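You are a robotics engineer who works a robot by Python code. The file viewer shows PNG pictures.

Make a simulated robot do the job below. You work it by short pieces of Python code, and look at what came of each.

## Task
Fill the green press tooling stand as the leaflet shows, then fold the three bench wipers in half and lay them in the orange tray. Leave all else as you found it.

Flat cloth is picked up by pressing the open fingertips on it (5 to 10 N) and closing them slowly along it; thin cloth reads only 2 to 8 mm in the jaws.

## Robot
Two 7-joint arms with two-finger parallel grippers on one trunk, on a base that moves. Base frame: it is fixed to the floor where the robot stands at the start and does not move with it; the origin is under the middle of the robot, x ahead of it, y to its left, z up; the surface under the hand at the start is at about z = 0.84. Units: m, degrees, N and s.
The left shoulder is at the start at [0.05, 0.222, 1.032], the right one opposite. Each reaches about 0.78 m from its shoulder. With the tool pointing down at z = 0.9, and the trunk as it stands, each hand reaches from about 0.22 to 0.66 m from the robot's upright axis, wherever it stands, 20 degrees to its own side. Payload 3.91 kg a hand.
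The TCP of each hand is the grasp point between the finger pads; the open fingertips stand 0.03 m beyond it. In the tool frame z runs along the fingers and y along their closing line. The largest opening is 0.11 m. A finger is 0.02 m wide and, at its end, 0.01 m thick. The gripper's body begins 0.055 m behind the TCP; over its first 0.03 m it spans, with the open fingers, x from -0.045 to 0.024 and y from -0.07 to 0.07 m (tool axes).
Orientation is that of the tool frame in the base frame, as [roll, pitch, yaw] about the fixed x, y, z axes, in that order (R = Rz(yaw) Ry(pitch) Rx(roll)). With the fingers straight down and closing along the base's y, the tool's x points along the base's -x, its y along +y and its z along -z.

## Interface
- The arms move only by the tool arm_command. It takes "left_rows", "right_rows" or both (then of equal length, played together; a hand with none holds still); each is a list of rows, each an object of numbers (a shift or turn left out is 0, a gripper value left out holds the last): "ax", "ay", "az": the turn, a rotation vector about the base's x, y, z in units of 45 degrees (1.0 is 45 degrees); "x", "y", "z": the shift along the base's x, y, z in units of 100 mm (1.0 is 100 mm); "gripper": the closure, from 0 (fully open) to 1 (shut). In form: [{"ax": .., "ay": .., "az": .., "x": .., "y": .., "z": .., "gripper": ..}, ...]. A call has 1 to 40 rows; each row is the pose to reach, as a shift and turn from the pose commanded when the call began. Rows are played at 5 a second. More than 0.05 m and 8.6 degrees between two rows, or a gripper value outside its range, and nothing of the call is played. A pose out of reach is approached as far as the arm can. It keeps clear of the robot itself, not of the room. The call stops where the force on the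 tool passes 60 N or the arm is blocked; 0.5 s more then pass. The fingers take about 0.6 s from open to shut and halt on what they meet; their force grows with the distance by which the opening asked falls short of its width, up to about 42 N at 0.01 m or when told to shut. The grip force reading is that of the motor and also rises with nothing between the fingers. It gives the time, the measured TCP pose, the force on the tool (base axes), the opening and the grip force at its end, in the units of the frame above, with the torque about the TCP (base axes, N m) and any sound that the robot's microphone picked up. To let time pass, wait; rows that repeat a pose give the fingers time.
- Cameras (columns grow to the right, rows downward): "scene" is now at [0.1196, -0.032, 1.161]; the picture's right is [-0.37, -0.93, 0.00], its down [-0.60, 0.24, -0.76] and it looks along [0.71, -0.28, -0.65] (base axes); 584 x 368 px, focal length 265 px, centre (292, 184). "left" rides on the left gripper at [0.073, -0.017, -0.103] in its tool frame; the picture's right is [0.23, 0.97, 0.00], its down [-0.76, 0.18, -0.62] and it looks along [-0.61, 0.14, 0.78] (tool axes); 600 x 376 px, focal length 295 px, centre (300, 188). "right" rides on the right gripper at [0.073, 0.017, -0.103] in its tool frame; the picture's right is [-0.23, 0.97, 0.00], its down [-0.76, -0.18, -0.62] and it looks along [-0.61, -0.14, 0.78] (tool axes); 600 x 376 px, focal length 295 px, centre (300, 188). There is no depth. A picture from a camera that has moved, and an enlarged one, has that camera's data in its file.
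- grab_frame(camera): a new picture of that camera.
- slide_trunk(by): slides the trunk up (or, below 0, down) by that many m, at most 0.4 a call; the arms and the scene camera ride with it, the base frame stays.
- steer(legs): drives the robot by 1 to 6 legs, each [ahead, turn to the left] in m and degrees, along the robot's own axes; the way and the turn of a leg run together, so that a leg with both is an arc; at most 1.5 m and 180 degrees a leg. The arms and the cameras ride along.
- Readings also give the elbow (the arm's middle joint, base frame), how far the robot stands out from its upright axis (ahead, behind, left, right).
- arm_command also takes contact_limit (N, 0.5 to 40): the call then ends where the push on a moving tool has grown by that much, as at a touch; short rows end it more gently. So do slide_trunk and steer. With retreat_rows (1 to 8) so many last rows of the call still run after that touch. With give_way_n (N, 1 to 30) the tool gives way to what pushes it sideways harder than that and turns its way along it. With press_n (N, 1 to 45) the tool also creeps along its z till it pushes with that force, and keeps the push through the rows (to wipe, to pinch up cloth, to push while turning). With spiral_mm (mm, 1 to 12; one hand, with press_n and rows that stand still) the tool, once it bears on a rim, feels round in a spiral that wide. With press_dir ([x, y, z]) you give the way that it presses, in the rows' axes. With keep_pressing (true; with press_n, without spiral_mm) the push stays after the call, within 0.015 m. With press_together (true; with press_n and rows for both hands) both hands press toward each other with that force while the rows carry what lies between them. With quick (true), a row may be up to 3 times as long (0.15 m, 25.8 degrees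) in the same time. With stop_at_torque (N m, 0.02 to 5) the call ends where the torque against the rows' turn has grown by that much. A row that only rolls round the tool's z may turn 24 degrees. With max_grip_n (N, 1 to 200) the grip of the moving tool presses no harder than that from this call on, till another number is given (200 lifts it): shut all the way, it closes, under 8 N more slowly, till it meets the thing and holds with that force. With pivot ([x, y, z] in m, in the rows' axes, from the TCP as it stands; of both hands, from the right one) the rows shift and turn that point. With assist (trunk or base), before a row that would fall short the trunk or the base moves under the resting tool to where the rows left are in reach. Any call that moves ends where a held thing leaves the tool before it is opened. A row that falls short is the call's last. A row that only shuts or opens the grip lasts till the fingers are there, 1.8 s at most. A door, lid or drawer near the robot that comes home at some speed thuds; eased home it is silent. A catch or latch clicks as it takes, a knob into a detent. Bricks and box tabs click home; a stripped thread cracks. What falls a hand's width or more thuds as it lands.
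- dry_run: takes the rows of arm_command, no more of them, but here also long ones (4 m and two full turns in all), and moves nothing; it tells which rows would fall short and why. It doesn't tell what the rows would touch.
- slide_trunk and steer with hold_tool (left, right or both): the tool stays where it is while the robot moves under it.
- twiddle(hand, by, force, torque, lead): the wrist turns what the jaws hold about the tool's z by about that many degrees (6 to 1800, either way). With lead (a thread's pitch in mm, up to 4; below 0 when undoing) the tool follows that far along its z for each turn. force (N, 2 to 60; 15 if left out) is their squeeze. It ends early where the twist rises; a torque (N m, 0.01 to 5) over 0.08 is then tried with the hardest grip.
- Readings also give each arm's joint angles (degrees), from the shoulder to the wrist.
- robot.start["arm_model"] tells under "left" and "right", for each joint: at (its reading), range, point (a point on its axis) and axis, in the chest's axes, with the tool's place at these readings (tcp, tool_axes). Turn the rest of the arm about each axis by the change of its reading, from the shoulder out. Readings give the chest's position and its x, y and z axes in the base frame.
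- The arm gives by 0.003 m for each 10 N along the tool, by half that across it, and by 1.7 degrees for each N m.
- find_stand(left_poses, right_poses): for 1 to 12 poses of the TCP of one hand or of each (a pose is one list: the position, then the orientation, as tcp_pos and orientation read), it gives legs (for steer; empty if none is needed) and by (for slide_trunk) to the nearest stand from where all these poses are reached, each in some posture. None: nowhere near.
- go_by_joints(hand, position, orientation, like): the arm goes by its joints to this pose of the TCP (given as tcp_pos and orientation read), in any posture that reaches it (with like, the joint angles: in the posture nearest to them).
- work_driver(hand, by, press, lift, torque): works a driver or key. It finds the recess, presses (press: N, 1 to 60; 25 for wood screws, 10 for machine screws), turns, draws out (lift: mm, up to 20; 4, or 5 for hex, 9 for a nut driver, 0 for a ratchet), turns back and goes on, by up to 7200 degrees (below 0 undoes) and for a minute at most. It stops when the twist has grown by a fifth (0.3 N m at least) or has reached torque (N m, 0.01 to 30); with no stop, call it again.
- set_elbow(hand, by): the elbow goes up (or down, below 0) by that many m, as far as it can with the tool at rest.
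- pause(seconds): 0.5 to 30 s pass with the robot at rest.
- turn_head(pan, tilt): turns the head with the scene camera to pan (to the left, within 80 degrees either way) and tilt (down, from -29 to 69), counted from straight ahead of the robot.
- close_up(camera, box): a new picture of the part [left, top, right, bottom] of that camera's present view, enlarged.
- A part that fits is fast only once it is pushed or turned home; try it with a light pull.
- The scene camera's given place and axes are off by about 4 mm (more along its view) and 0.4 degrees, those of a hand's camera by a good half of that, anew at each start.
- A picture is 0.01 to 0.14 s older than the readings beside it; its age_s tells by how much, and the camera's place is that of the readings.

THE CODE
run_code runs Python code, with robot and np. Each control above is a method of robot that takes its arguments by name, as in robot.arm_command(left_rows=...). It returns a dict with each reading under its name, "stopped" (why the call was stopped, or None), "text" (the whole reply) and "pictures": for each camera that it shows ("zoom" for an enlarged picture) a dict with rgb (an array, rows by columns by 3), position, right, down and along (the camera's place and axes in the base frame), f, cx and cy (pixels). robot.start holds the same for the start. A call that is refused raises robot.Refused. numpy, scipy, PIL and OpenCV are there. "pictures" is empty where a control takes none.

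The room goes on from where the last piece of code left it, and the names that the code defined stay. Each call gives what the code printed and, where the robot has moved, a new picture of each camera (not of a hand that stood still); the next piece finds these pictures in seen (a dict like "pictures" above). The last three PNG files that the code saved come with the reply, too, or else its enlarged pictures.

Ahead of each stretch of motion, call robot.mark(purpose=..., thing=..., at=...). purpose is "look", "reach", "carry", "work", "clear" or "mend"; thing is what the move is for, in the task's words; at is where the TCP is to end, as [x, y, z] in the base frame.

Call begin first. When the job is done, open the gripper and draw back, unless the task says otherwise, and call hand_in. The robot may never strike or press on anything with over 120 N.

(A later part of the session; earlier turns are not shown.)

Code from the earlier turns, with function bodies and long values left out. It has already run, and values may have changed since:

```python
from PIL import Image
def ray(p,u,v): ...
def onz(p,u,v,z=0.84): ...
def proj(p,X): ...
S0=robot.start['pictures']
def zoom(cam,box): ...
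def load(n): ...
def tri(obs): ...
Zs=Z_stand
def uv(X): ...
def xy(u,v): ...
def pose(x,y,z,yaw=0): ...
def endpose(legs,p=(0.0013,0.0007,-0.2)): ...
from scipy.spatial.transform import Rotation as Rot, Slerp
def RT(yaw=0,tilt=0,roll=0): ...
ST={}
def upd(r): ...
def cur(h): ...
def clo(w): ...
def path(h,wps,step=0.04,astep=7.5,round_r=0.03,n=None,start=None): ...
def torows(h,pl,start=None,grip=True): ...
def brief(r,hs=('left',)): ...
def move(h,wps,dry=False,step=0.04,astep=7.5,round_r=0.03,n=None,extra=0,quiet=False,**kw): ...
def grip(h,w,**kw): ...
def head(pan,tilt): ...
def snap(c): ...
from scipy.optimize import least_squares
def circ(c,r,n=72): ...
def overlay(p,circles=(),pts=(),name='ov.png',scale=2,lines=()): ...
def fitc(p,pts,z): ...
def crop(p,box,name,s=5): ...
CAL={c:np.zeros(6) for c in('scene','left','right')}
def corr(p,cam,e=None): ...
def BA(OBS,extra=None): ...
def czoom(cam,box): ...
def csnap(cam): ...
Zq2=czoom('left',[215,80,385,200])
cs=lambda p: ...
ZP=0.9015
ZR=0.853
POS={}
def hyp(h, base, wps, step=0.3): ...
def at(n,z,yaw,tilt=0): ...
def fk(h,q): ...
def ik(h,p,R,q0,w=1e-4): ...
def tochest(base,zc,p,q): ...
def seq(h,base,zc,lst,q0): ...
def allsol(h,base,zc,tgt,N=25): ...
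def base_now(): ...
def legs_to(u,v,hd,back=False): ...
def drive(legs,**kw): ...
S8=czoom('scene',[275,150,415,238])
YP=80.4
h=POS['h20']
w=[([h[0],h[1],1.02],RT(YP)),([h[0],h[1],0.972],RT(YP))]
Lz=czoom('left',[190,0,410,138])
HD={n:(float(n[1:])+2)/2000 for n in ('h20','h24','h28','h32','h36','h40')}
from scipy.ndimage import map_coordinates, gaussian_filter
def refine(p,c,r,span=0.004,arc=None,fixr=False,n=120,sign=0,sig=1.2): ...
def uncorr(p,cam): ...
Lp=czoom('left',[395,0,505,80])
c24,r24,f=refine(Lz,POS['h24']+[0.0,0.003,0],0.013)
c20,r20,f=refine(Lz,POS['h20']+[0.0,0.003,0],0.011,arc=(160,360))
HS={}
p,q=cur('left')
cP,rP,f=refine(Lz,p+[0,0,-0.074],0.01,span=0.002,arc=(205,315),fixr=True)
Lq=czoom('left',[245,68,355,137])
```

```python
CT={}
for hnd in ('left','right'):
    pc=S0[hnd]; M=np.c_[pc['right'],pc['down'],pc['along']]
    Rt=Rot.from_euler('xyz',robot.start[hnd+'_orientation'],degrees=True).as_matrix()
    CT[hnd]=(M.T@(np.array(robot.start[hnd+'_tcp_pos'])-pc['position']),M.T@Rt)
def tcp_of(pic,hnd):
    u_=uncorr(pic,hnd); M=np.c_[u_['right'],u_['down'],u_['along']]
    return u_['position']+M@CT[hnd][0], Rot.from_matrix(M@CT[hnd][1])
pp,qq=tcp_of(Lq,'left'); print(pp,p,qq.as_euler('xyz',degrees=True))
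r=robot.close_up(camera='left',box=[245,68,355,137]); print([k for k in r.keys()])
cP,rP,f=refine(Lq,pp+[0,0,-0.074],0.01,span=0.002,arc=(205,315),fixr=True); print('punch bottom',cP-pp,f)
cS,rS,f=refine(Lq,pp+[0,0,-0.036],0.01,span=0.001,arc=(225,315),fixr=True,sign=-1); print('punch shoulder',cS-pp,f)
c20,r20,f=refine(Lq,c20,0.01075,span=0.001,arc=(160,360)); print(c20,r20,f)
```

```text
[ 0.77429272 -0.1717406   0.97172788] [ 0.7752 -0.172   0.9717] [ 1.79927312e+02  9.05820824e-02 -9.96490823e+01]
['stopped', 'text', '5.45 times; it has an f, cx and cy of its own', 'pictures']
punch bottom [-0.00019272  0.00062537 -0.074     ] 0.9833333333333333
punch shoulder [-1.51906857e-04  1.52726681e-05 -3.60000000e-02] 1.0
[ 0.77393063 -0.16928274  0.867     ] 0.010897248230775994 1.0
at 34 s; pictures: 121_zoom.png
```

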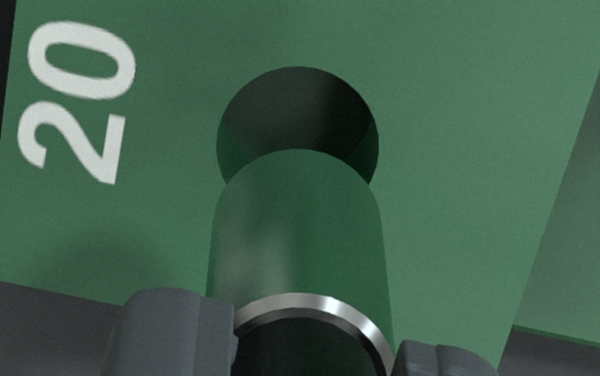

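```python
import time
def sync(h='left',wait=0.0):
    if wait: time.sleep(wait)
    pic=csnap(h); p,q=tcp_of(pic,h)
    ST[h+'_tcp_pos']=p.tolist(); ST[h+'_orientation']=q.as_euler('xyz',degrees=True).tolist(); return pic
sync()
t=np.array([0.7741,-0.1697])
robot.mark(purpose='carry',thing='punch 20',at=[*t,0.923])
r=move('left',[([*t,0.955],RT(YP)),([*t,0.917],RT(YP))],step=0.008,round_r=0.004,contact_limit=8)
```

```text
t=37.0 stopped=stopped in row 8 (left hand): the force on the tool changed by as much as was asked; the commanded pose now lies on the row's line, as far along as the tool got
 left: [0.7752, -0.1703, 0.9238] [179.9, 0.0, -99.7] F=[0.7, -0.9, 1.2] T=[0.03, 0.17, 0.11] open=0.0148 grip=42.0
   q=[87.7, 76.0, -110.5, 84.2, -88.1, 67.4, -12.7] elbow=[0.742, 0.094, 1.224]
  left joints allow a turn about the tool's z of: [160.0, -180.0] | stopped in row 8 (left hand): the force on the tool changed by as much as was asked; the commanded pose now lies on the row's line, as far along as the tool got
at 37 s; pictures: scene, left
```

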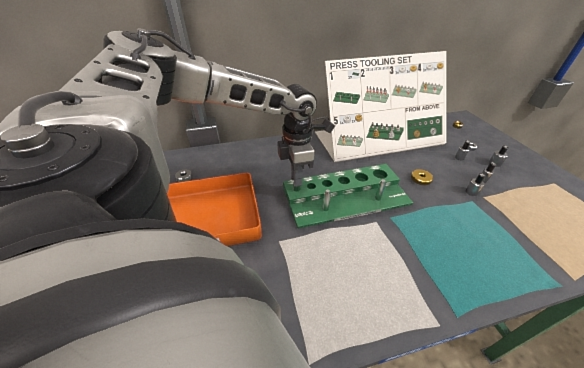

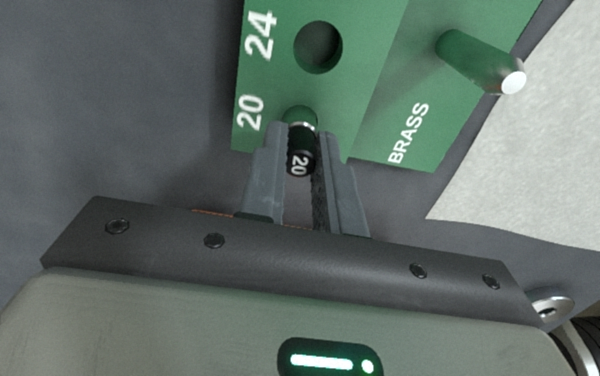

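```python
Lq=czoom('left',[215,10,385,150]); pp,qq=tcp_of(Lq,'left'); print(pp,qq.as_euler('xyz',degrees=True), ST['left_tcp_pos'])
print(tcp_of(corr(r['pictures']['left'],'left'),'left')[0] if r['pictures'] else None)
c24b,r24b,f=refine(Lq,c24,0.01275,span=0.002); print(c24b,r24b,f,c24)
Lp2=czoom('left',[425,20,545,110])
overlay(Lq,[(c20,0.01075),(c24,0.01275),(pp+[0,0,-0.036],0.01)])
```

```text
[ 0.77412672 -0.16994104  0.92382789] [ 1.79910003e+02  8.52415550e-02 -9.96975779e+01] [0.7752, -0.1703, 0.9238]
None
[ 0.76686875 -0.21089556  0.867     ] 0.012881838532892606 1.0 [ 0.76701541 -0.21069809  0.867     ]
at 37 s; pictures: ov.png
```

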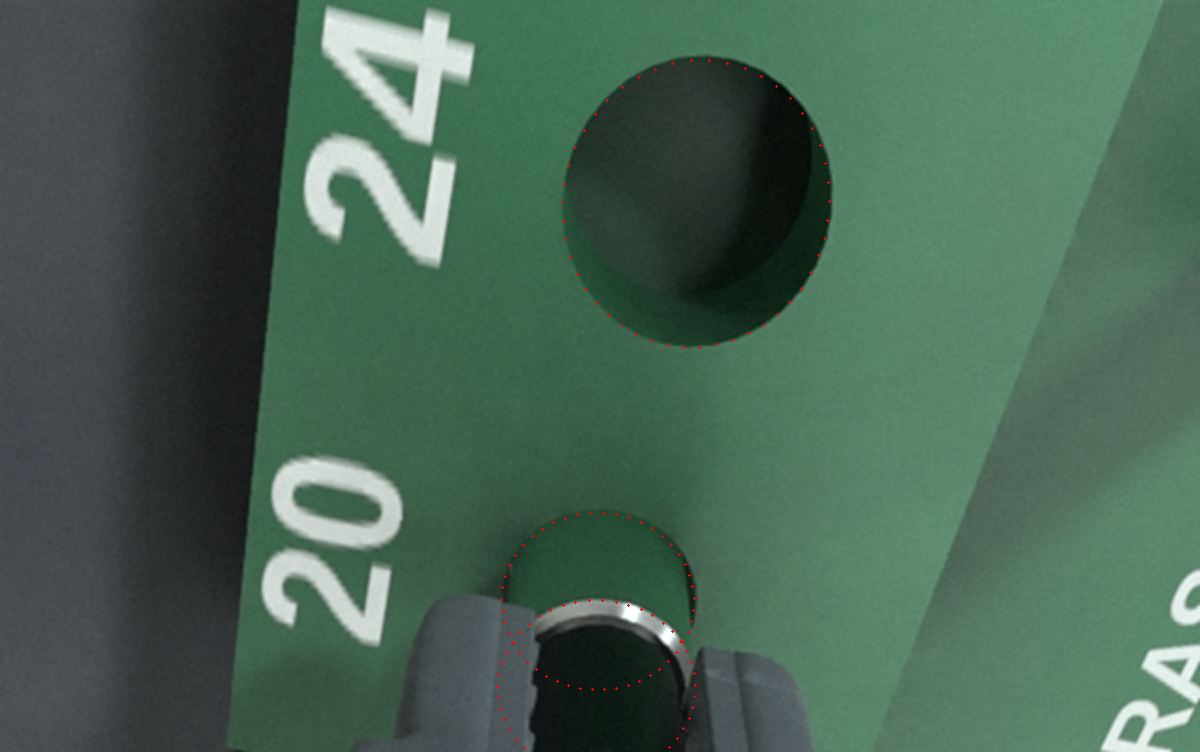

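```python
print(tcp_of(Zq2,'left')[0])
c_=fitc
pegB_h=None
sync()
p,q=cur('left'); t=POS['p40'][:2]+[-0.001,0.002]
robot.mark(purpose='clear',thing='punch 20',at=[p[0],p[1],0.975])
grip('left',0.034)
sync()
w=[([p[0],p[1],0.985],RT(YP),0.034),([*t,0.985],RT(YP),0.05),([*t,0.968],RT(YP),0.05)]
rr=move('left',w,dry=True)
if 'every row' in rr['text']:
    robot.mark(purpose='reach',thing='punch 40',at=[*t,0.912])
    r=move('left',w,round_r=0.02)
    Lz=czoom('left',[190,20,410,158])
    overlay(Lz,[([*t,0.9005],0.008),([*t,0.876],0.02)])
```

```text
[0.48595206 0.17270678 0.91184363]
t=37.5 stopped=None
 left: [0.7751, -0.1703, 0.9237] [179.9, 0.1, -99.7] F=[0.8, -1.1, 0.6] T=[0.03, 0.15, 0.12] open=0.0338 grip=0.1
   q=[87.7, 76.0, -110.5, 84.2, -88.1, 67.4, -12.6] elbow=[0.742, 0.094, 1.224]
  left joints allow a turn about the tool's z of: [160.0, -180.0]
17 rows: every row is in reach
t=41.3 stopped=None
 left: [0.9573, 0.3329, 0.9681] [-179.9, -0.1, -99.5] F=[0.5, 0.6, -0.9] T=[-0.28, 0.13, -0.08] open=0.0486 grip=0.0
   q=[99.8, 123.5, -106.8, 45.1, -87.7, 80.0, -98.1] elbow=[0.673, 0.32, 1.207]
  left joints allow a turn about the tool's z of: [70.0, -270.0]
at 41 s; pictures: scene, left, ov.png
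```

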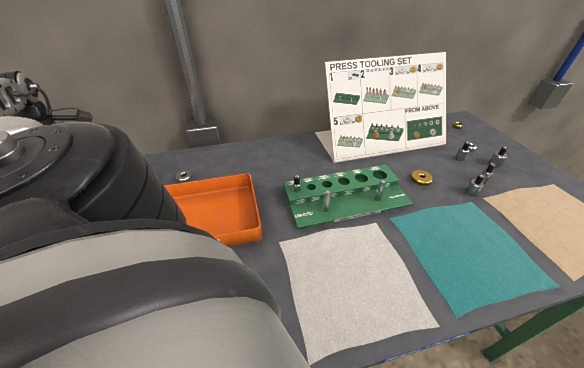

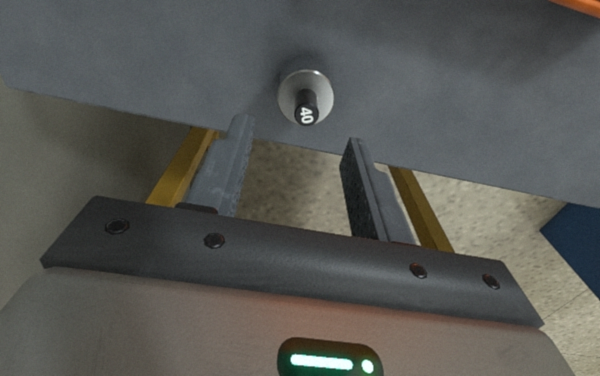

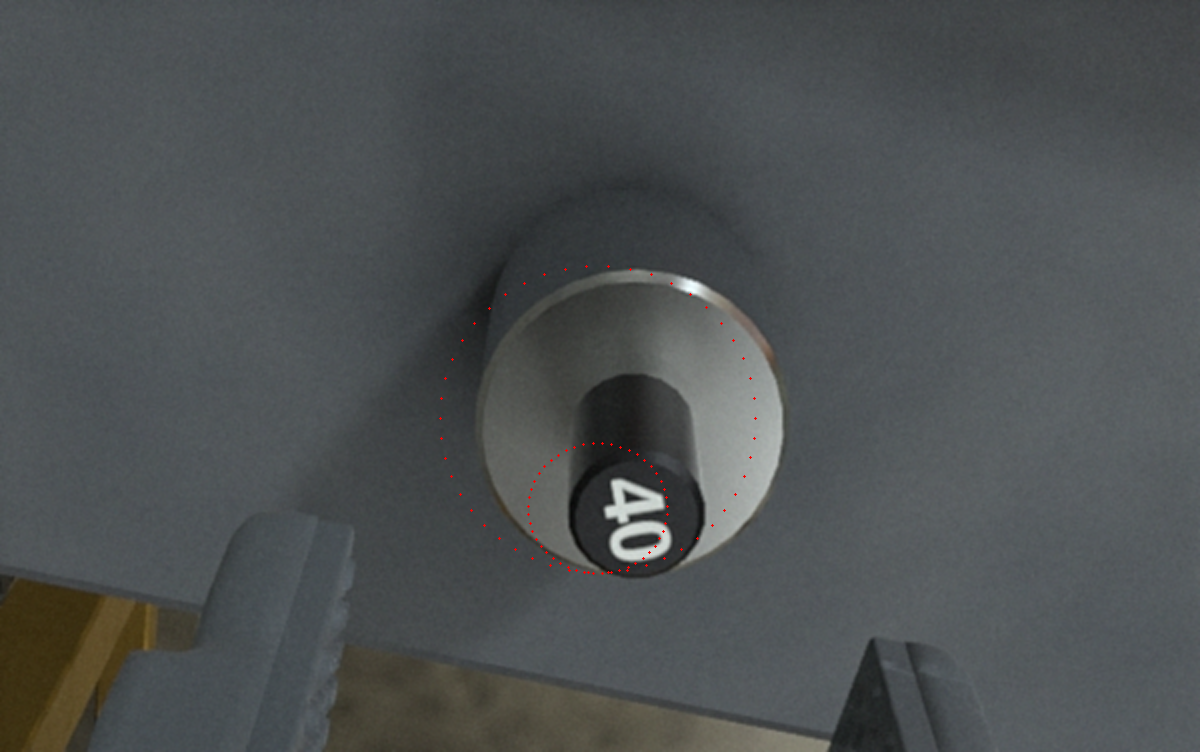

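```python
def az_cam(pic,c):
    d=np.array(pic['position'])[:2]-np.array(c)[:2]; return np.degrees(np.arctan2(d[1],d[0]))
def find_punch(pic,uvtop,R,show=True):
    g=onz(pic,*uvtop,0.9015); a=az_cam(pic,g)
    c1,r1,f1=refine(pic,[g[0],g[1],0.9005],0.008,span=0.002,arc=(a+80,a+280),fixr=True,sign=1)
    c2,r2,f2=refine(pic,[g[0],g[1],0.877],0.008,span=0.002,arc=(a-75,a+75),fixr=True,sign=1)
    c3,r3,f3=refine(pic,[c2[0],c2[1],0.876],R,span=0.0012,arc=(a-110,a+110),fixr=False,sign=-1)
    print('top',c1.round(4),round(f1,2),'base',c2.round(4),round(f2,2),'shoulder',c3.round(4),round(r3,4),round(f3,2))
    c=(c1[:2]+c2[:2])/2
    if show: overlay(pic,[([*c,0.9005],0.008),([*c,0.877],0.008),([*c,0.876],R)])
    return c
t=find_punch(Lz,(319,258),0.02)
```

```text
top [0.9519 0.3332 0.9005] 0.97 base [0.9519 0.3334 0.877 ] 0.9 shoulder [0.9521 0.3324 0.876 ] 0.0193 0.72
at 41 s; pictures: ov.png
```

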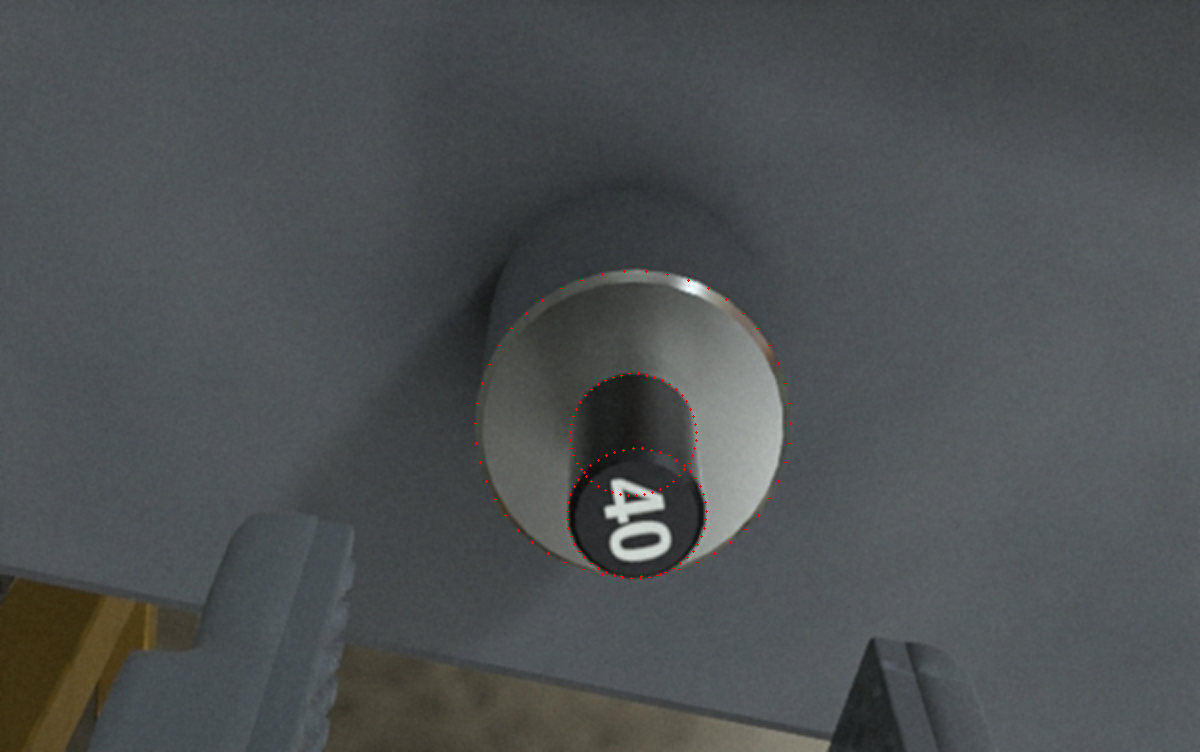

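```python
def pick_punch(t,name):
    sync()
    robot.mark(purpose='reach',thing=name,at=[*t,0.912])
    r=move('left',[([*t,0.945],RT(YP),0.04),([*t,0.912],RT(YP),0.036)],step=0.025,round_r=0.008,quiet=True)
    r=grip('left',0.0); return r
def B2W(x,y,z,yaw,tilt=0):
    b=ST['robot x, y, heading']; Rb=Rot.from_euler('z',b[2],degrees=True); return (Rb.apply([x,y,z])+[b[0],b[1],0],RT(yaw+b[2],tilt))
r=pick_punch(t,'punch 40')
if 0.012<r['left_opening']<0.018:
    sync()
    robot.mark(purpose='carry',thing='punch 40',at=[POS['h40'][0],POS['h40'][1],0.924])
    w=[([*t,0.99],RT(YP)),B2W(0.385,0.485,1.06,125)]
    rr=move('left',w,dry=True)
    if 'every row' in rr['text']: r=move('left',w)
```

```text
t=43.1 stopped=None
 left: [0.9527, 0.3324, 0.9118] [-179.9, 0.0, -99.6] F=[0.5, 1.5, 0.6] T=[-0.33, -0.01, -0.03] open=0.0152 grip=41.9
   q=[109.8, 123.4, -117.4, 41.6, -89.3, 74.8, -99.7] elbow=[0.674, 0.312, 1.176]
  left joints allow a turn about the tool's z of: [70.0, -270.0]
16 rows: every row is in reach
t=46.8 stopped=None
 left: [0.7674, -0.1484, 1.0598] [-179.9, -0.2, -134.2] F=[0.7, 0.6, -3.3] T=[-0.24, 0.24, 0.17] open=0.0152 grip=41.4
   q=[88.9, 85.2, -85.9, 95.3, -89.8, 92.7, -44.9] elbow=[0.744, 0.14, 1.235]
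  left joints allow a turn about the tool's z of: [120.0, -210.0]
at 47 s; pictures: scene, left
```

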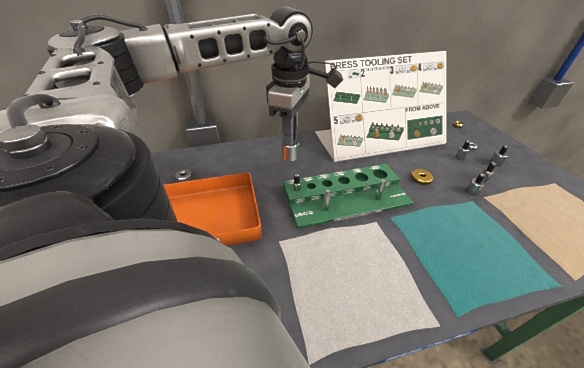

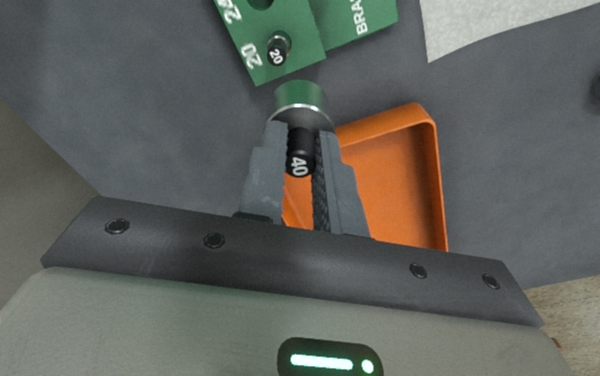

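```python
lg=legs_to(0.193,-0.47,-35); print(lg)
r=drive(lg)
r=upd(robot.slide_trunk(by=-0.075,hold_tool='right')); brief(r,('left','right'))
r=head(30,42)
pic=sync(); print(uv(cur('left')[0]))
```

```text
[[0, -20.356458520877595], [0.6426374710566104, 0], [0, 54.856458520877595]]
t=54.0 stopped=None
 left: [0.7189, -0.4359, 1.0603] [-179.9, -0.2, -100.5] F=[-0.2, 1.7, -4.9] T=[-0.28, -0.07, -0.03] open=0.0152 grip=42.0
   q=[88.8, 85.2, -85.7, 95.3, -89.8, 92.8, -44.9] elbow=[0.539, -0.209, 1.235]
 right: [0.1072, -0.9978, 1.041] [-179.9, 0.1, 134.5] F=[1.5, -0.9, -0.2] T=[0.29, 0.35, -0.25] open=0.1098 grip=0.0
   q=[-27.0, 117.6, 13.0, 120.2, 104.3, -64.1, 36.6] elbow=[-0.148, -0.938, 1.352]
base [  0.186  -0.48  -35.9  ] [0.46, 0.29, 0.57, 0.56]
t=55.9 stopped=None
 left: [0.719, -0.4354, 0.9858] [-179.9, -0.2, -100.4] F=[0.0, -0.8, -4.2] T=[0.0, 0.05, -0.12] open=0.0152 grip=41.6
   q=[89.7, 85.2, -86.5, 95.3, -89.7, 92.9, -44.9] elbow=[0.539, -0.209, 1.16]
 right: [0.1072, -0.9977, 1.0417] [-179.9, 0.1, 134.5] F=[1.1, -0.4, 0.1] T=[0.26, 0.35, -0.11] open=0.1098 grip=0.2
   q=[-15.5, 118.2, 15.4, 118.3, 113.3, -75.9, 33.1] elbow=[-0.164, -0.919, 1.294]
[ 0.78  -0.309]
at 57 s; pictures: scene, right, left
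```

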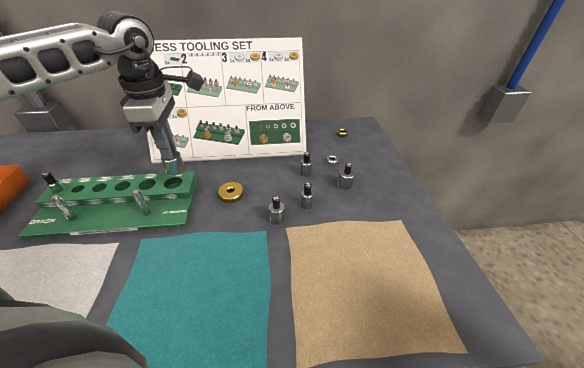

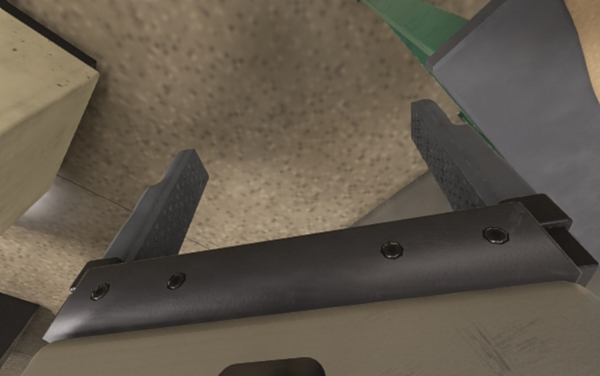

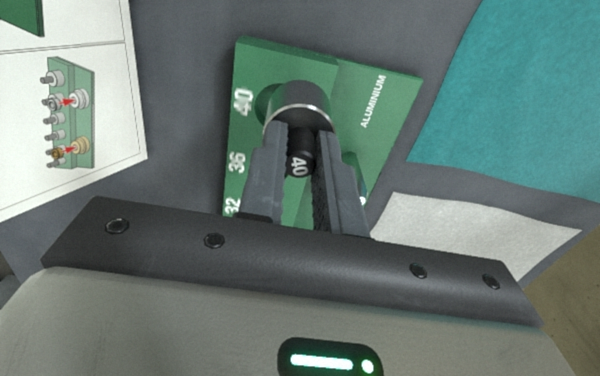

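```python
S9=czoom('scene',[255,120,375,230])
S10=czoom('scene',[20,155,260,245])
off=np.array([-0.0009,0.0028,0])
HH={n:(HS[n][0]+HS[n][1])/2+off for n in HS}
sync(); t=HH['h40'][:2]
r=move('left',[([*t,0.966],RT(YP))],step=0.02,n=3)
Lz=czoom('left',[200,20,400,146]); pp,qq=tcp_of(Lz,'left')
def hole_and_punch(Lz,n):
    pp,qq=tcp_of(Lz,'left'); R=float(n[1:])/2000; a=az_cam(Lz,pp)
    ch,rh,f=refine(Lz,HH[n],R+0.00085,span=0.004,arc=(a-75,a+75),fixr=True,sign=0); 
    cb,_,f2=refine(Lz,pp+[0,0,-0.074],R,span=0.0015,arc=(a-55,a+55),fixr=True)
    cs_,_,f3=refine(Lz,pp+[0,0,-0.036],R,span=0.0012,arc=(a-55,a+55),fixr=True,sign=-1)
    print('hole',ch.round(4),round(f,2),'d',((ch-HH[n])*1000).round(1),'bottom',((cb-pp)*1000).round(1),round(f2,2),'shoulder',((cs_-pp)*1000).round(1),round(f3,2),'tcp',pp.round(4),qq.as_euler('xyz',degrees=True).round(1))
    overlay(Lz,[(ch,R+0.00085),(cb,R),(cs_,R)])
    return ch,cb-pp,cs_-pp
ch,ob,os_=hole_and_punch(Lz,'h40')
Image.fromarray(S9['rgb']).save('s9.png')
```

```text
t=58.3 stopped=None
 left: [0.7326, -0.4165, 0.9658] [-180.0, -0.2, -99.5] F=[0.6, 0.8, -3.5] T=[-0.21, -0.01, 0.07] open=0.0152 grip=41.7
   q=[87.3, 86.3, -87.7, 91.9, -90.0, 89.4, -48.5] elbow=[0.536, -0.204, 1.158]
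  left joints allow a turn about the tool's z of: [120.0, -220.0]
hole [ 0.7323 -0.4156  0.867 ] 0.98 d [0.4 0.7 0. ] bottom [ -0.1   0.5 -74. ] 1.0 shoulder [ -0.1   0.2 -36. ] 1.0 tcp [ 0.7317 -0.416   0.9658] [180.   -0.2 -99.5]
at 58 s; pictures: scene, left, ov.png, s9.png
```

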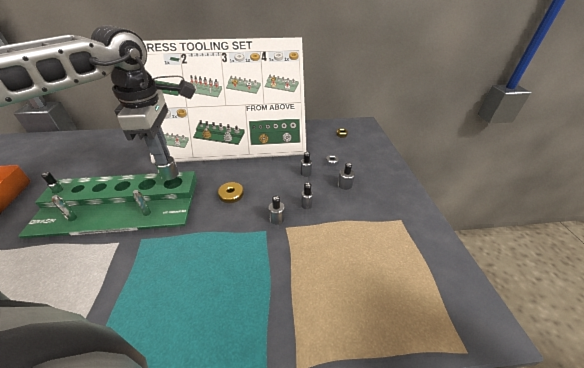

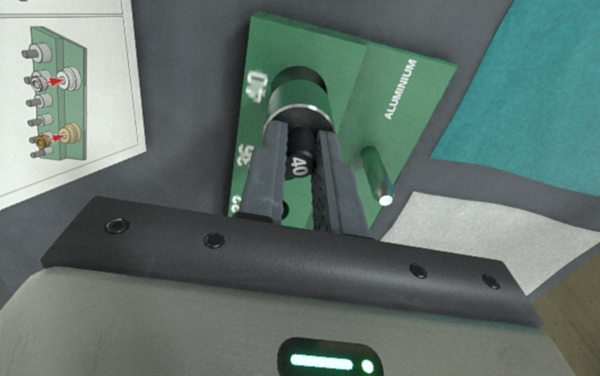

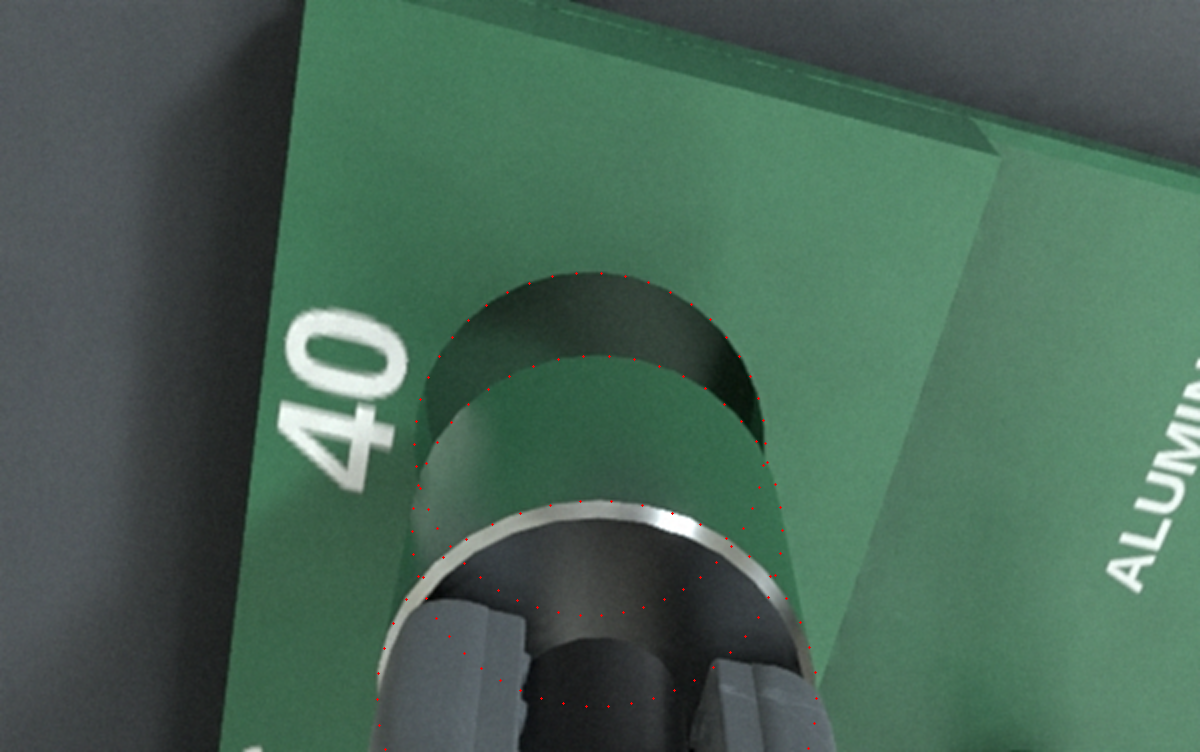

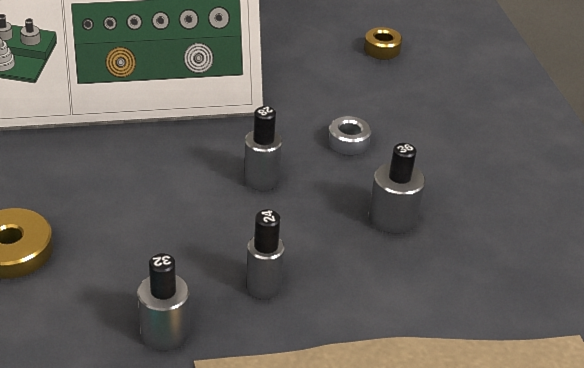

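```python
for n,(u_,v_,z) in dict(p32=(162,260,ZP),p24=(267,216,ZP),p28=(265,111,ZP),p36=(405,148,ZP),aluS=(350,127,ZR),brS=(384,36,ZR),brL=(10,234,ZR)).items():
    POS[n]=onz(S9,u_,v_,z)+off; print(n,POS[n].round(4),uv(POS[n]))
def insert(ch,ob,name):
    sync(); t=ch[:2]-0.7*ob[:2]
    robot.mark(purpose='carry',thing=name,at=[*t,0.924])
    r=move('left',[([*t,0.955],RT(YP)),([*t,0.918],RT(YP))],step=0.008,round_r=0.004,contact_limit=8)
    return r['left_tcp_pos'][2]<0.926
def next_punch(n,prev):
    sync(); p,q=cur('left'); t=POS[n][:2]
    robot.mark(purpose='clear',thing=prev,at=[p[0],p[1],0.975])
    grip('left',0.032); sync()
    w=[([p[0],p[1],0.98],RT(YP),0.032),([*t,0.98],RT(YP),0.046),([*t,0.965],RT(YP),0.046)]
    rr=move('left',w,dry=True)
    if 'every row' not in rr['text']: return None
    robot.mark(purpose='reach',thing='punch '+n[1:],at=[*t,0.912])
    r=move('left',w,round_r=0.02)
    Lz=czoom('left',[200,30,400,156])
    return Lz
if insert(ch,ob,'punch 40'):
    Lz=next_punch('p24','punch 40')
    t=find_punch(Lz,proj(Lz,POS['p24']),0.012); print(t-POS['p24'][:2])
```

```text
p32 [ 0.5871 -0.6276  0.9015] [ 0.684 -0.521]
p24 [ 0.6081 -0.7008  0.9015] [ 0.716 -0.59 ]
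p28 [ 0.7179 -0.7354  0.9015] [ 0.831 -0.605]
p36 [ 0.6502 -0.8155  0.9015] [ 0.777 -0.696]
aluS [ 0.7438 -0.8184  0.853 ] [ 0.87  -0.683]
brS [ 0.8686 -0.9033  0.853 ] [ 1.007 -0.746]
brL [ 0.6885 -0.5409  0.853 ] [ 0.769 -0.419]
t=61.0 stopped=stopped in row 7 (left hand): the force on the tool changed by as much as was asked; the commanded pose now lies on the row's line, as far along as the tool got
 left: [0.7337, -0.4166, 0.9238] [-179.9, 0.2, -99.5] F=[0.8, 0.9, -1.8] T=[-0.24, 0.1, 0.01] open=0.0152 grip=42.1
   q=[82.2, 85.4, -90.1, 91.0, -91.0, 82.2, -48.4] elbow=[0.538, -0.208, 1.153]
  left joints allow a turn about the tool's z of: [120.0, -220.0] | stopped in row 7 (left hand): the force on the tool changed by as much as was asked; the commanded pose now lies on the row's line, as far along as the tool got
t=61.6 stopped=None
 left: [0.7337, -0.4172, 0.9237] [-179.9, 0.2, -99.5] F=[0.1, 0.7, 0.0] T=[-0.2, -0.01, -0.15] open=0.0323 grip=0.1
   q=[82.2, 85.3, -90.1, 90.9, -91.0, 82.2, -48.4] elbow=[0.539, -0.208, 1.153]
  left joints allow a turn about the tool's z of: [120.0, -220.0]
11 rows: every row is in reach
t=64.2 stopped=None
 left: [0.6091, -0.7011, 0.9642] [180.0, 0.0, -99.9] F=[-0.6, 0.4, 1.8] T=[-0.3, -0.1, -0.07] open=0.0445 grip=0.2
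   q=[86.4, 43.7, -85.9, 89.4, -92.6, 91.6, -8.9] elbow=[0.594, -0.413, 1.147]
  left joints allow a turn about the tool's z of: [160.0, -180.0]
top [ 0.6069 -0.7016  0.9005] 1.0 base [ 0.6069 -0.7016  0.877 ] 0.93 shoulder [ 0.6072 -0.7021  0.876 ] 0.0116 0.72
[-0.00121562 -0.00082224]
at 64 s; pictures: scene, left, ov.png
```

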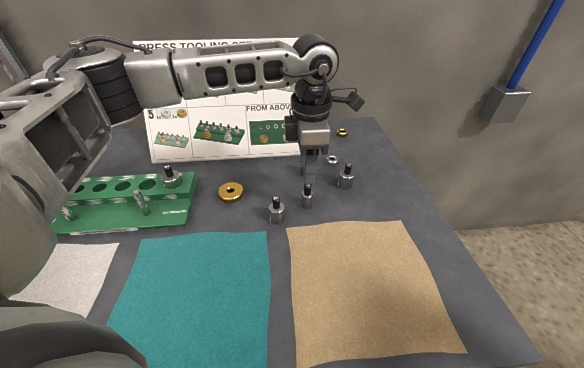

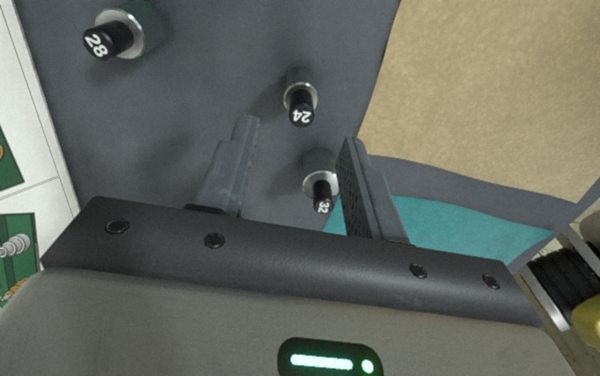

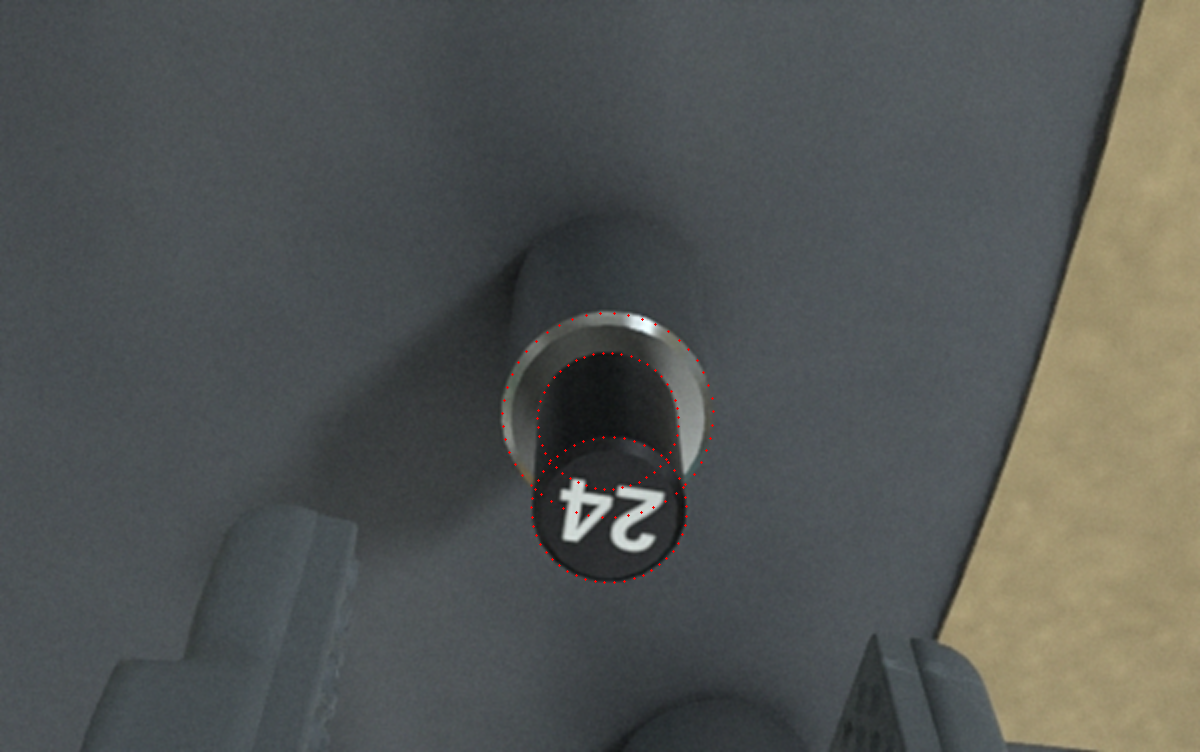

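```python
def carry_punch(t,n):
    r=pick_punch(t,'punch '+n)
    if not 0.012<r['left_opening']<0.018: return None
    sync(); h=HH['h'+n][:2]
    w=[([*t,1.015],RT(YP)),([*h,1.015],RT(YP)),([*h,0.966],RT(YP))]
    rr=move('left',w,dry=True)
    if 'every row' not in rr['text']: return None
    robot.mark(purpose='carry',thing='punch '+n,at=[*h,0.924])
    r=move('left',w,round_r=0.025)
    time.sleep(0.2)
    Lz=czoom('left',[200,20,400,146])
    return hole_and_punch(Lz,'h'+n)
ch,ob,os_=carry_punch(t,'24')
```

```text
t=65.9 stopped=None
 left: [0.6076, -0.7021, 0.9127] [-180.0, 0.0, -99.6] F=[0.6, 0.7, 0.5] T=[-0.18, 0.02, 0.01] open=0.0148 grip=42.1
   q=[81.2, 43.0, -87.8, 88.3, -96.3, 86.0, -8.7] elbow=[0.592, -0.415, 1.125]
  left joints allow a turn about the tool's z of: [160.0, -180.0]
18 rows: every row is in reach
t=70.1 stopped=None
 left: [0.7677, -0.2108, 0.9656] [179.9, 0.1, -99.6] F=[0.2, 1.3, -0.6] T=[-0.29, -0.12, -0.03] open=0.0148 grip=42.2
   q=[87.7, 100.3, -89.0, 70.6, -89.3, 89.1, -83.8] elbow=[0.485, -0.152, 1.161]
  left joints allow a turn about the tool's z of: [80.0, -250.0]
hole [ 0.767  -0.2106  0.867 ] 1.0 d [0.2 0.2 0. ] bottom [ -0.1   0.3 -74. ] 1.0 shoulder [ -0.1  -0.4 -36. ] 0.89 tcp [ 0.7667 -0.2104  0.9657] [ 1.799e+02  1.000e-01 -9.950e+01]
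at 70 s; pictures: scene, left, ov.png
```

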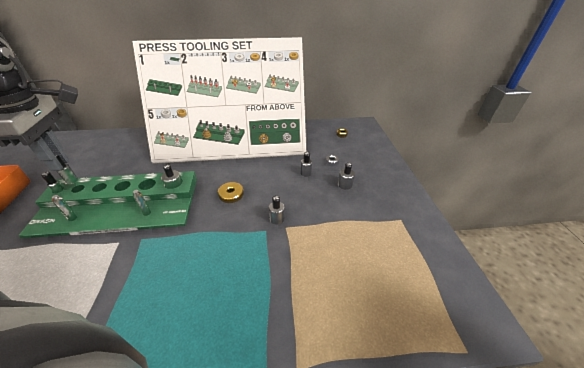

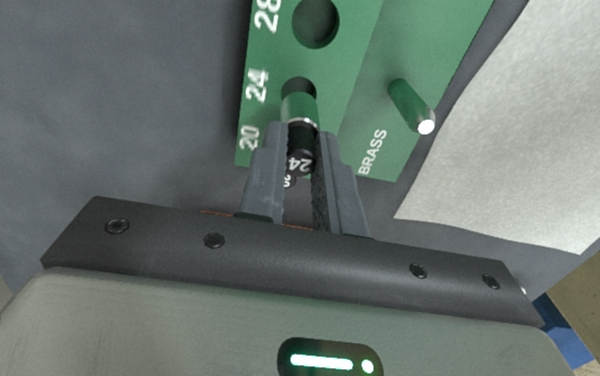

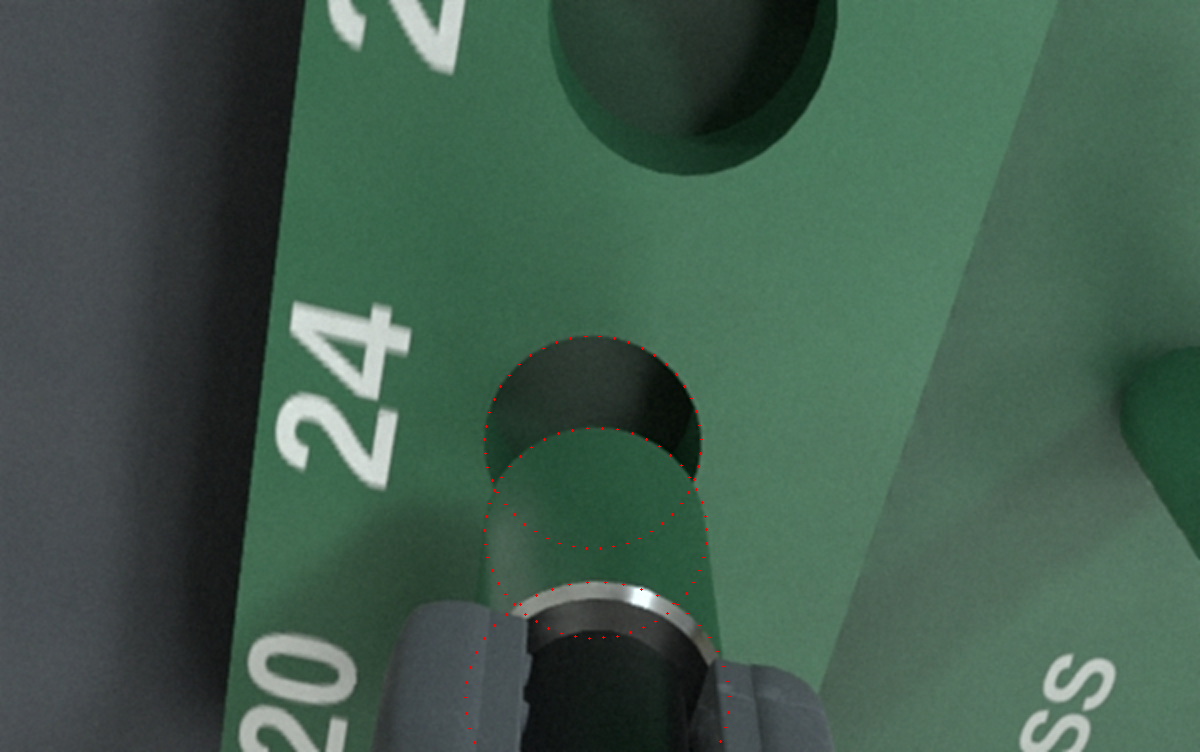

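```python
Lp3=czoom('left',[370,65,490,140]); Image.fromarray(Lp3['rgb']).save('peg3.png')
if insert(ch,ob,'punch 24'):
    Lz=next_punch('p28','punch 24')
    t=find_punch(Lz,proj(Lz,POS['p28']),0.014); print(t-POS['p28'][:2])
```

```text
t=72.8 stopped=stopped in row 7 (left hand): the force on the tool changed by as much as was asked; the commanded pose now lies on the row's line, as far along as the tool got
 left: [0.7685, -0.2114, 0.9246] [-180.0, 0.1, -99.6] F=[2.2, 0.5, 0.8] T=[-0.18, 0.12, 0.02] open=0.0148 grip=42.0
   q=[83.9, 99.3, -94.5, 69.7, -85.4, 80.6, -84.2] elbow=[0.489, -0.155, 1.16]
  left joints allow a turn about the tool's z of: [80.0, -250.0] | stopped in row 7 (left hand): the force on the tool changed by as much as was asked; the commanded pose now lies on the row's line, as far along as the tool got
t=73.1 stopped=None
 left: [0.7683, -0.2112, 0.9235] [179.9, 0.1, -99.6] F=[1.2, 0.4, 0.0] T=[-0.2, 0.01, 0.07] open=0.0319 grip=0.1
   q=[83.8, 99.3, -94.6, 69.7, -85.3, 80.4, -84.2] elbow=[0.489, -0.155, 1.16]
  left joints allow a turn about the tool's z of: [80.0, -250.0]
16 rows: every row is in reach
t=76.9 stopped=None
 left: [0.719, -0.7362, 0.966] [-179.7, -0.3, -99.8] F=[0.1, 1.7, -0.7] T=[-0.4, -0.18, -0.09] open=0.0471 grip=0.0
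   q=[86.9, 30.0, -83.8, 49.9, -95.1, 91.4, -34.7] elbow=[0.579, -0.482, 1.149]
  left joints allow a turn about the tool's z of: [130.0, -200.0]
top [ 0.7167 -0.7353  0.9005] 1.0 base [ 0.7167 -0.7351  0.877 ] 0.87 shoulder [ 0.717  -0.7357  0.876 ] 0.0137 0.78
[-0.00121052  0.00025413]
at 77 s; pictures: scene, left, peg3.png, ov.png
```

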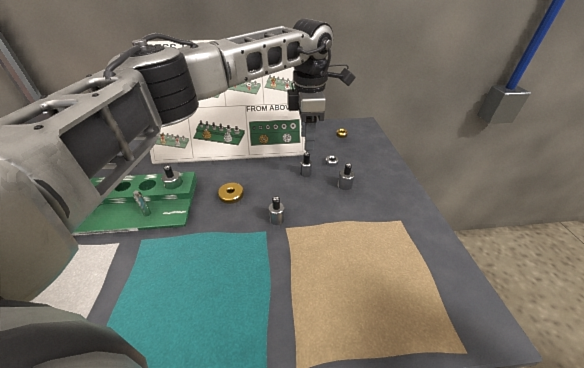

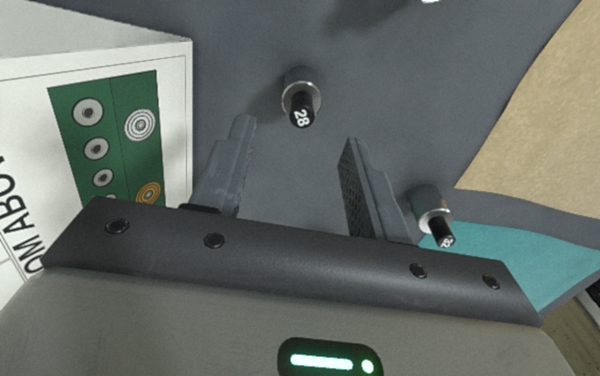

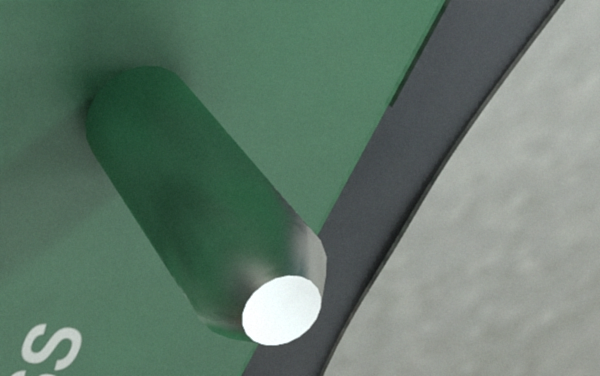

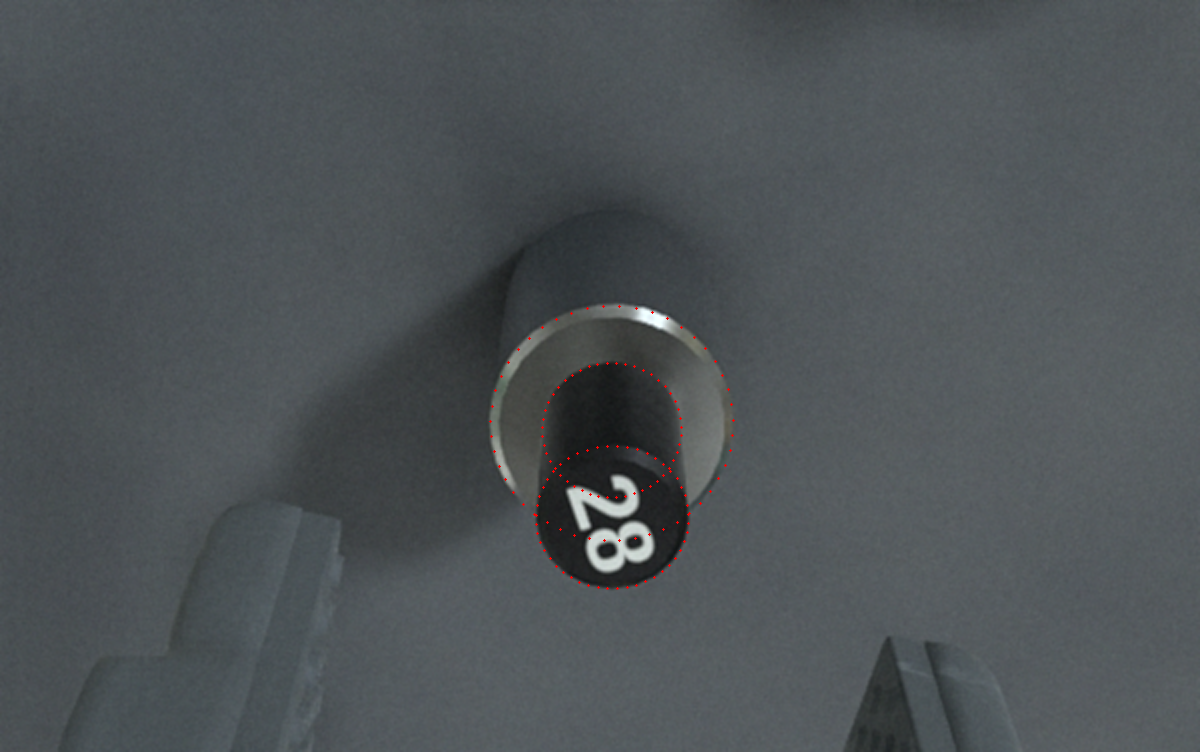

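```python
ch,ob,os_=carry_punch(t,'28')
```

```text
t=78.7 stopped=None
 left: [0.7176, -0.7355, 0.9113] [179.9, 0.2, -99.8] F=[0.5, 0.6, -0.7] T=[-0.29, 0.1, -0.19] open=0.0152 grip=41.9
   q=[81.7, 28.8, -84.9, 47.8, -96.1, 86.2, -35.5] elbow=[0.575, -0.486, 1.124]
  left joints allow a turn about the tool's z of: [130.0, -200.0]
17 rows: every row is in reach
t=82.7 stopped=None
 left: [0.7594, -0.2562, 0.9658] [-179.9, -0.1, -99.4] F=[0.7, 1.3, -0.7] T=[-0.25, 0.17, -0.12] open=0.0152 grip=41.8
   q=[84.1, 99.5, -85.8, 78.5, -88.6, 88.5, -74.9] elbow=[0.489, -0.155, 1.162]
  left joints allow a turn about the tool's z of: [90.0, -240.0]
hole [ 0.7594 -0.256   0.867 ] 1.0 d [0.3 0.2 0. ] bottom [  0.1  -0.3 -74. ] 1.0 shoulder [ -0.1  -0.5 -36. ] 0.97 tcp [ 0.7585 -0.2559  0.9657] [-1.799e+02 -1.000e-01 -9.930e+01]
at 83 s; pictures: scene, left, ov.png
```

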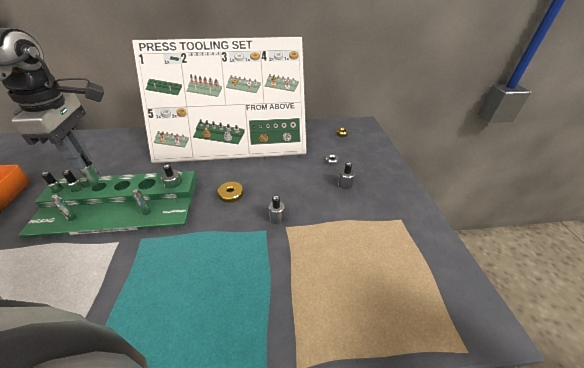

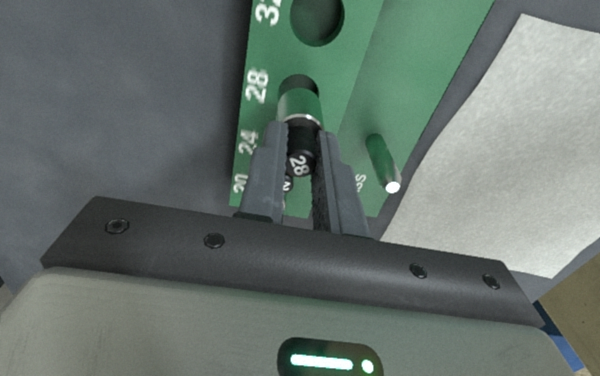

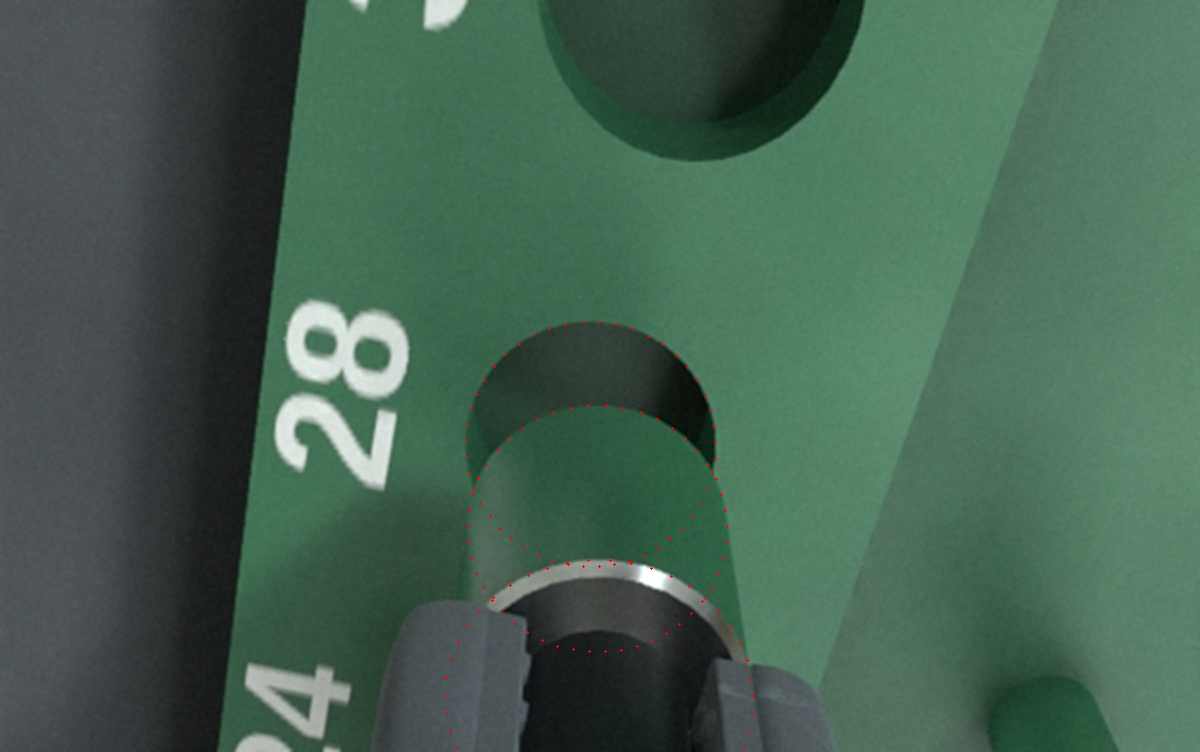

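```python
Lp4=czoom('left',[335,125,455,200])
if insert(ch,ob,'punch 28'):
    Lz=next_punch('p32','punch 28')
    t=find_punch(Lz,proj(Lz,POS['p32']),0.016); print(t-POS['p32'][:2])
```

```text
t=85.5 stopped=stopped in row 7 (left hand): the force on the tool changed by as much as was asked; the commanded pose now lies on the row's line, as far along as the tool got
 left: [0.7606, -0.2563, 0.9233] [-179.8, -0.1, -99.8] F=[0.8, 0.6, 1.0] T=[-0.16, 0.02, 0.03] open=0.0152 grip=42.0
   q=[80.1, 98.5, -90.7, 77.4, -86.2, 79.9, -75.8] elbow=[0.493, -0.158, 1.162]
  left joints allow a turn about the tool's z of: [90.0, -240.0] | stopped in row 7 (left hand): the force on the tool changed by as much as was asked; the commanded pose now lies on the row's line, as far along as the tool got
t=86.1 stopped=None
 left: [0.7606, -0.2563, 0.9222] [-179.9, -0.1, -99.8] F=[-1.0, 1.2, 0.1] T=[-0.38, -0.13, -0.03] open=0.0319 grip=0.0
   q=[80.0, 98.4, -90.8, 77.4, -86.2, 79.7, -75.8] elbow=[0.493, -0.159, 1.162]
  left joints allow a turn about the tool's z of: [90.0, -240.0]
14 rows: every row is in reach
t=89.4 stopped=None
 left: [0.5873, -0.6282, 0.9652] [179.8, 0.1, -99.6] F=[0.8, 1.8, 0.2] T=[-0.42, 0.14, -0.02] open=0.046 grip=0.2
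   q=[83.1, 57.5, -81.8, 107.3, -92.7, 93.4, -4.8] elbow=[0.592, -0.34, 1.14]
  left joints allow a turn about the tool's z of: [160.0, -170.0]
top [ 0.5854 -0.6277  0.9005] 0.99 base [ 0.5854 -0.6277  0.877 ] 0.8 shoulder [ 0.5857 -0.6283  0.876 ] 0.0156 0.74
[-0.00176639 -0.00013697]
at 89 s; pictures: scene, left, ov.png
```

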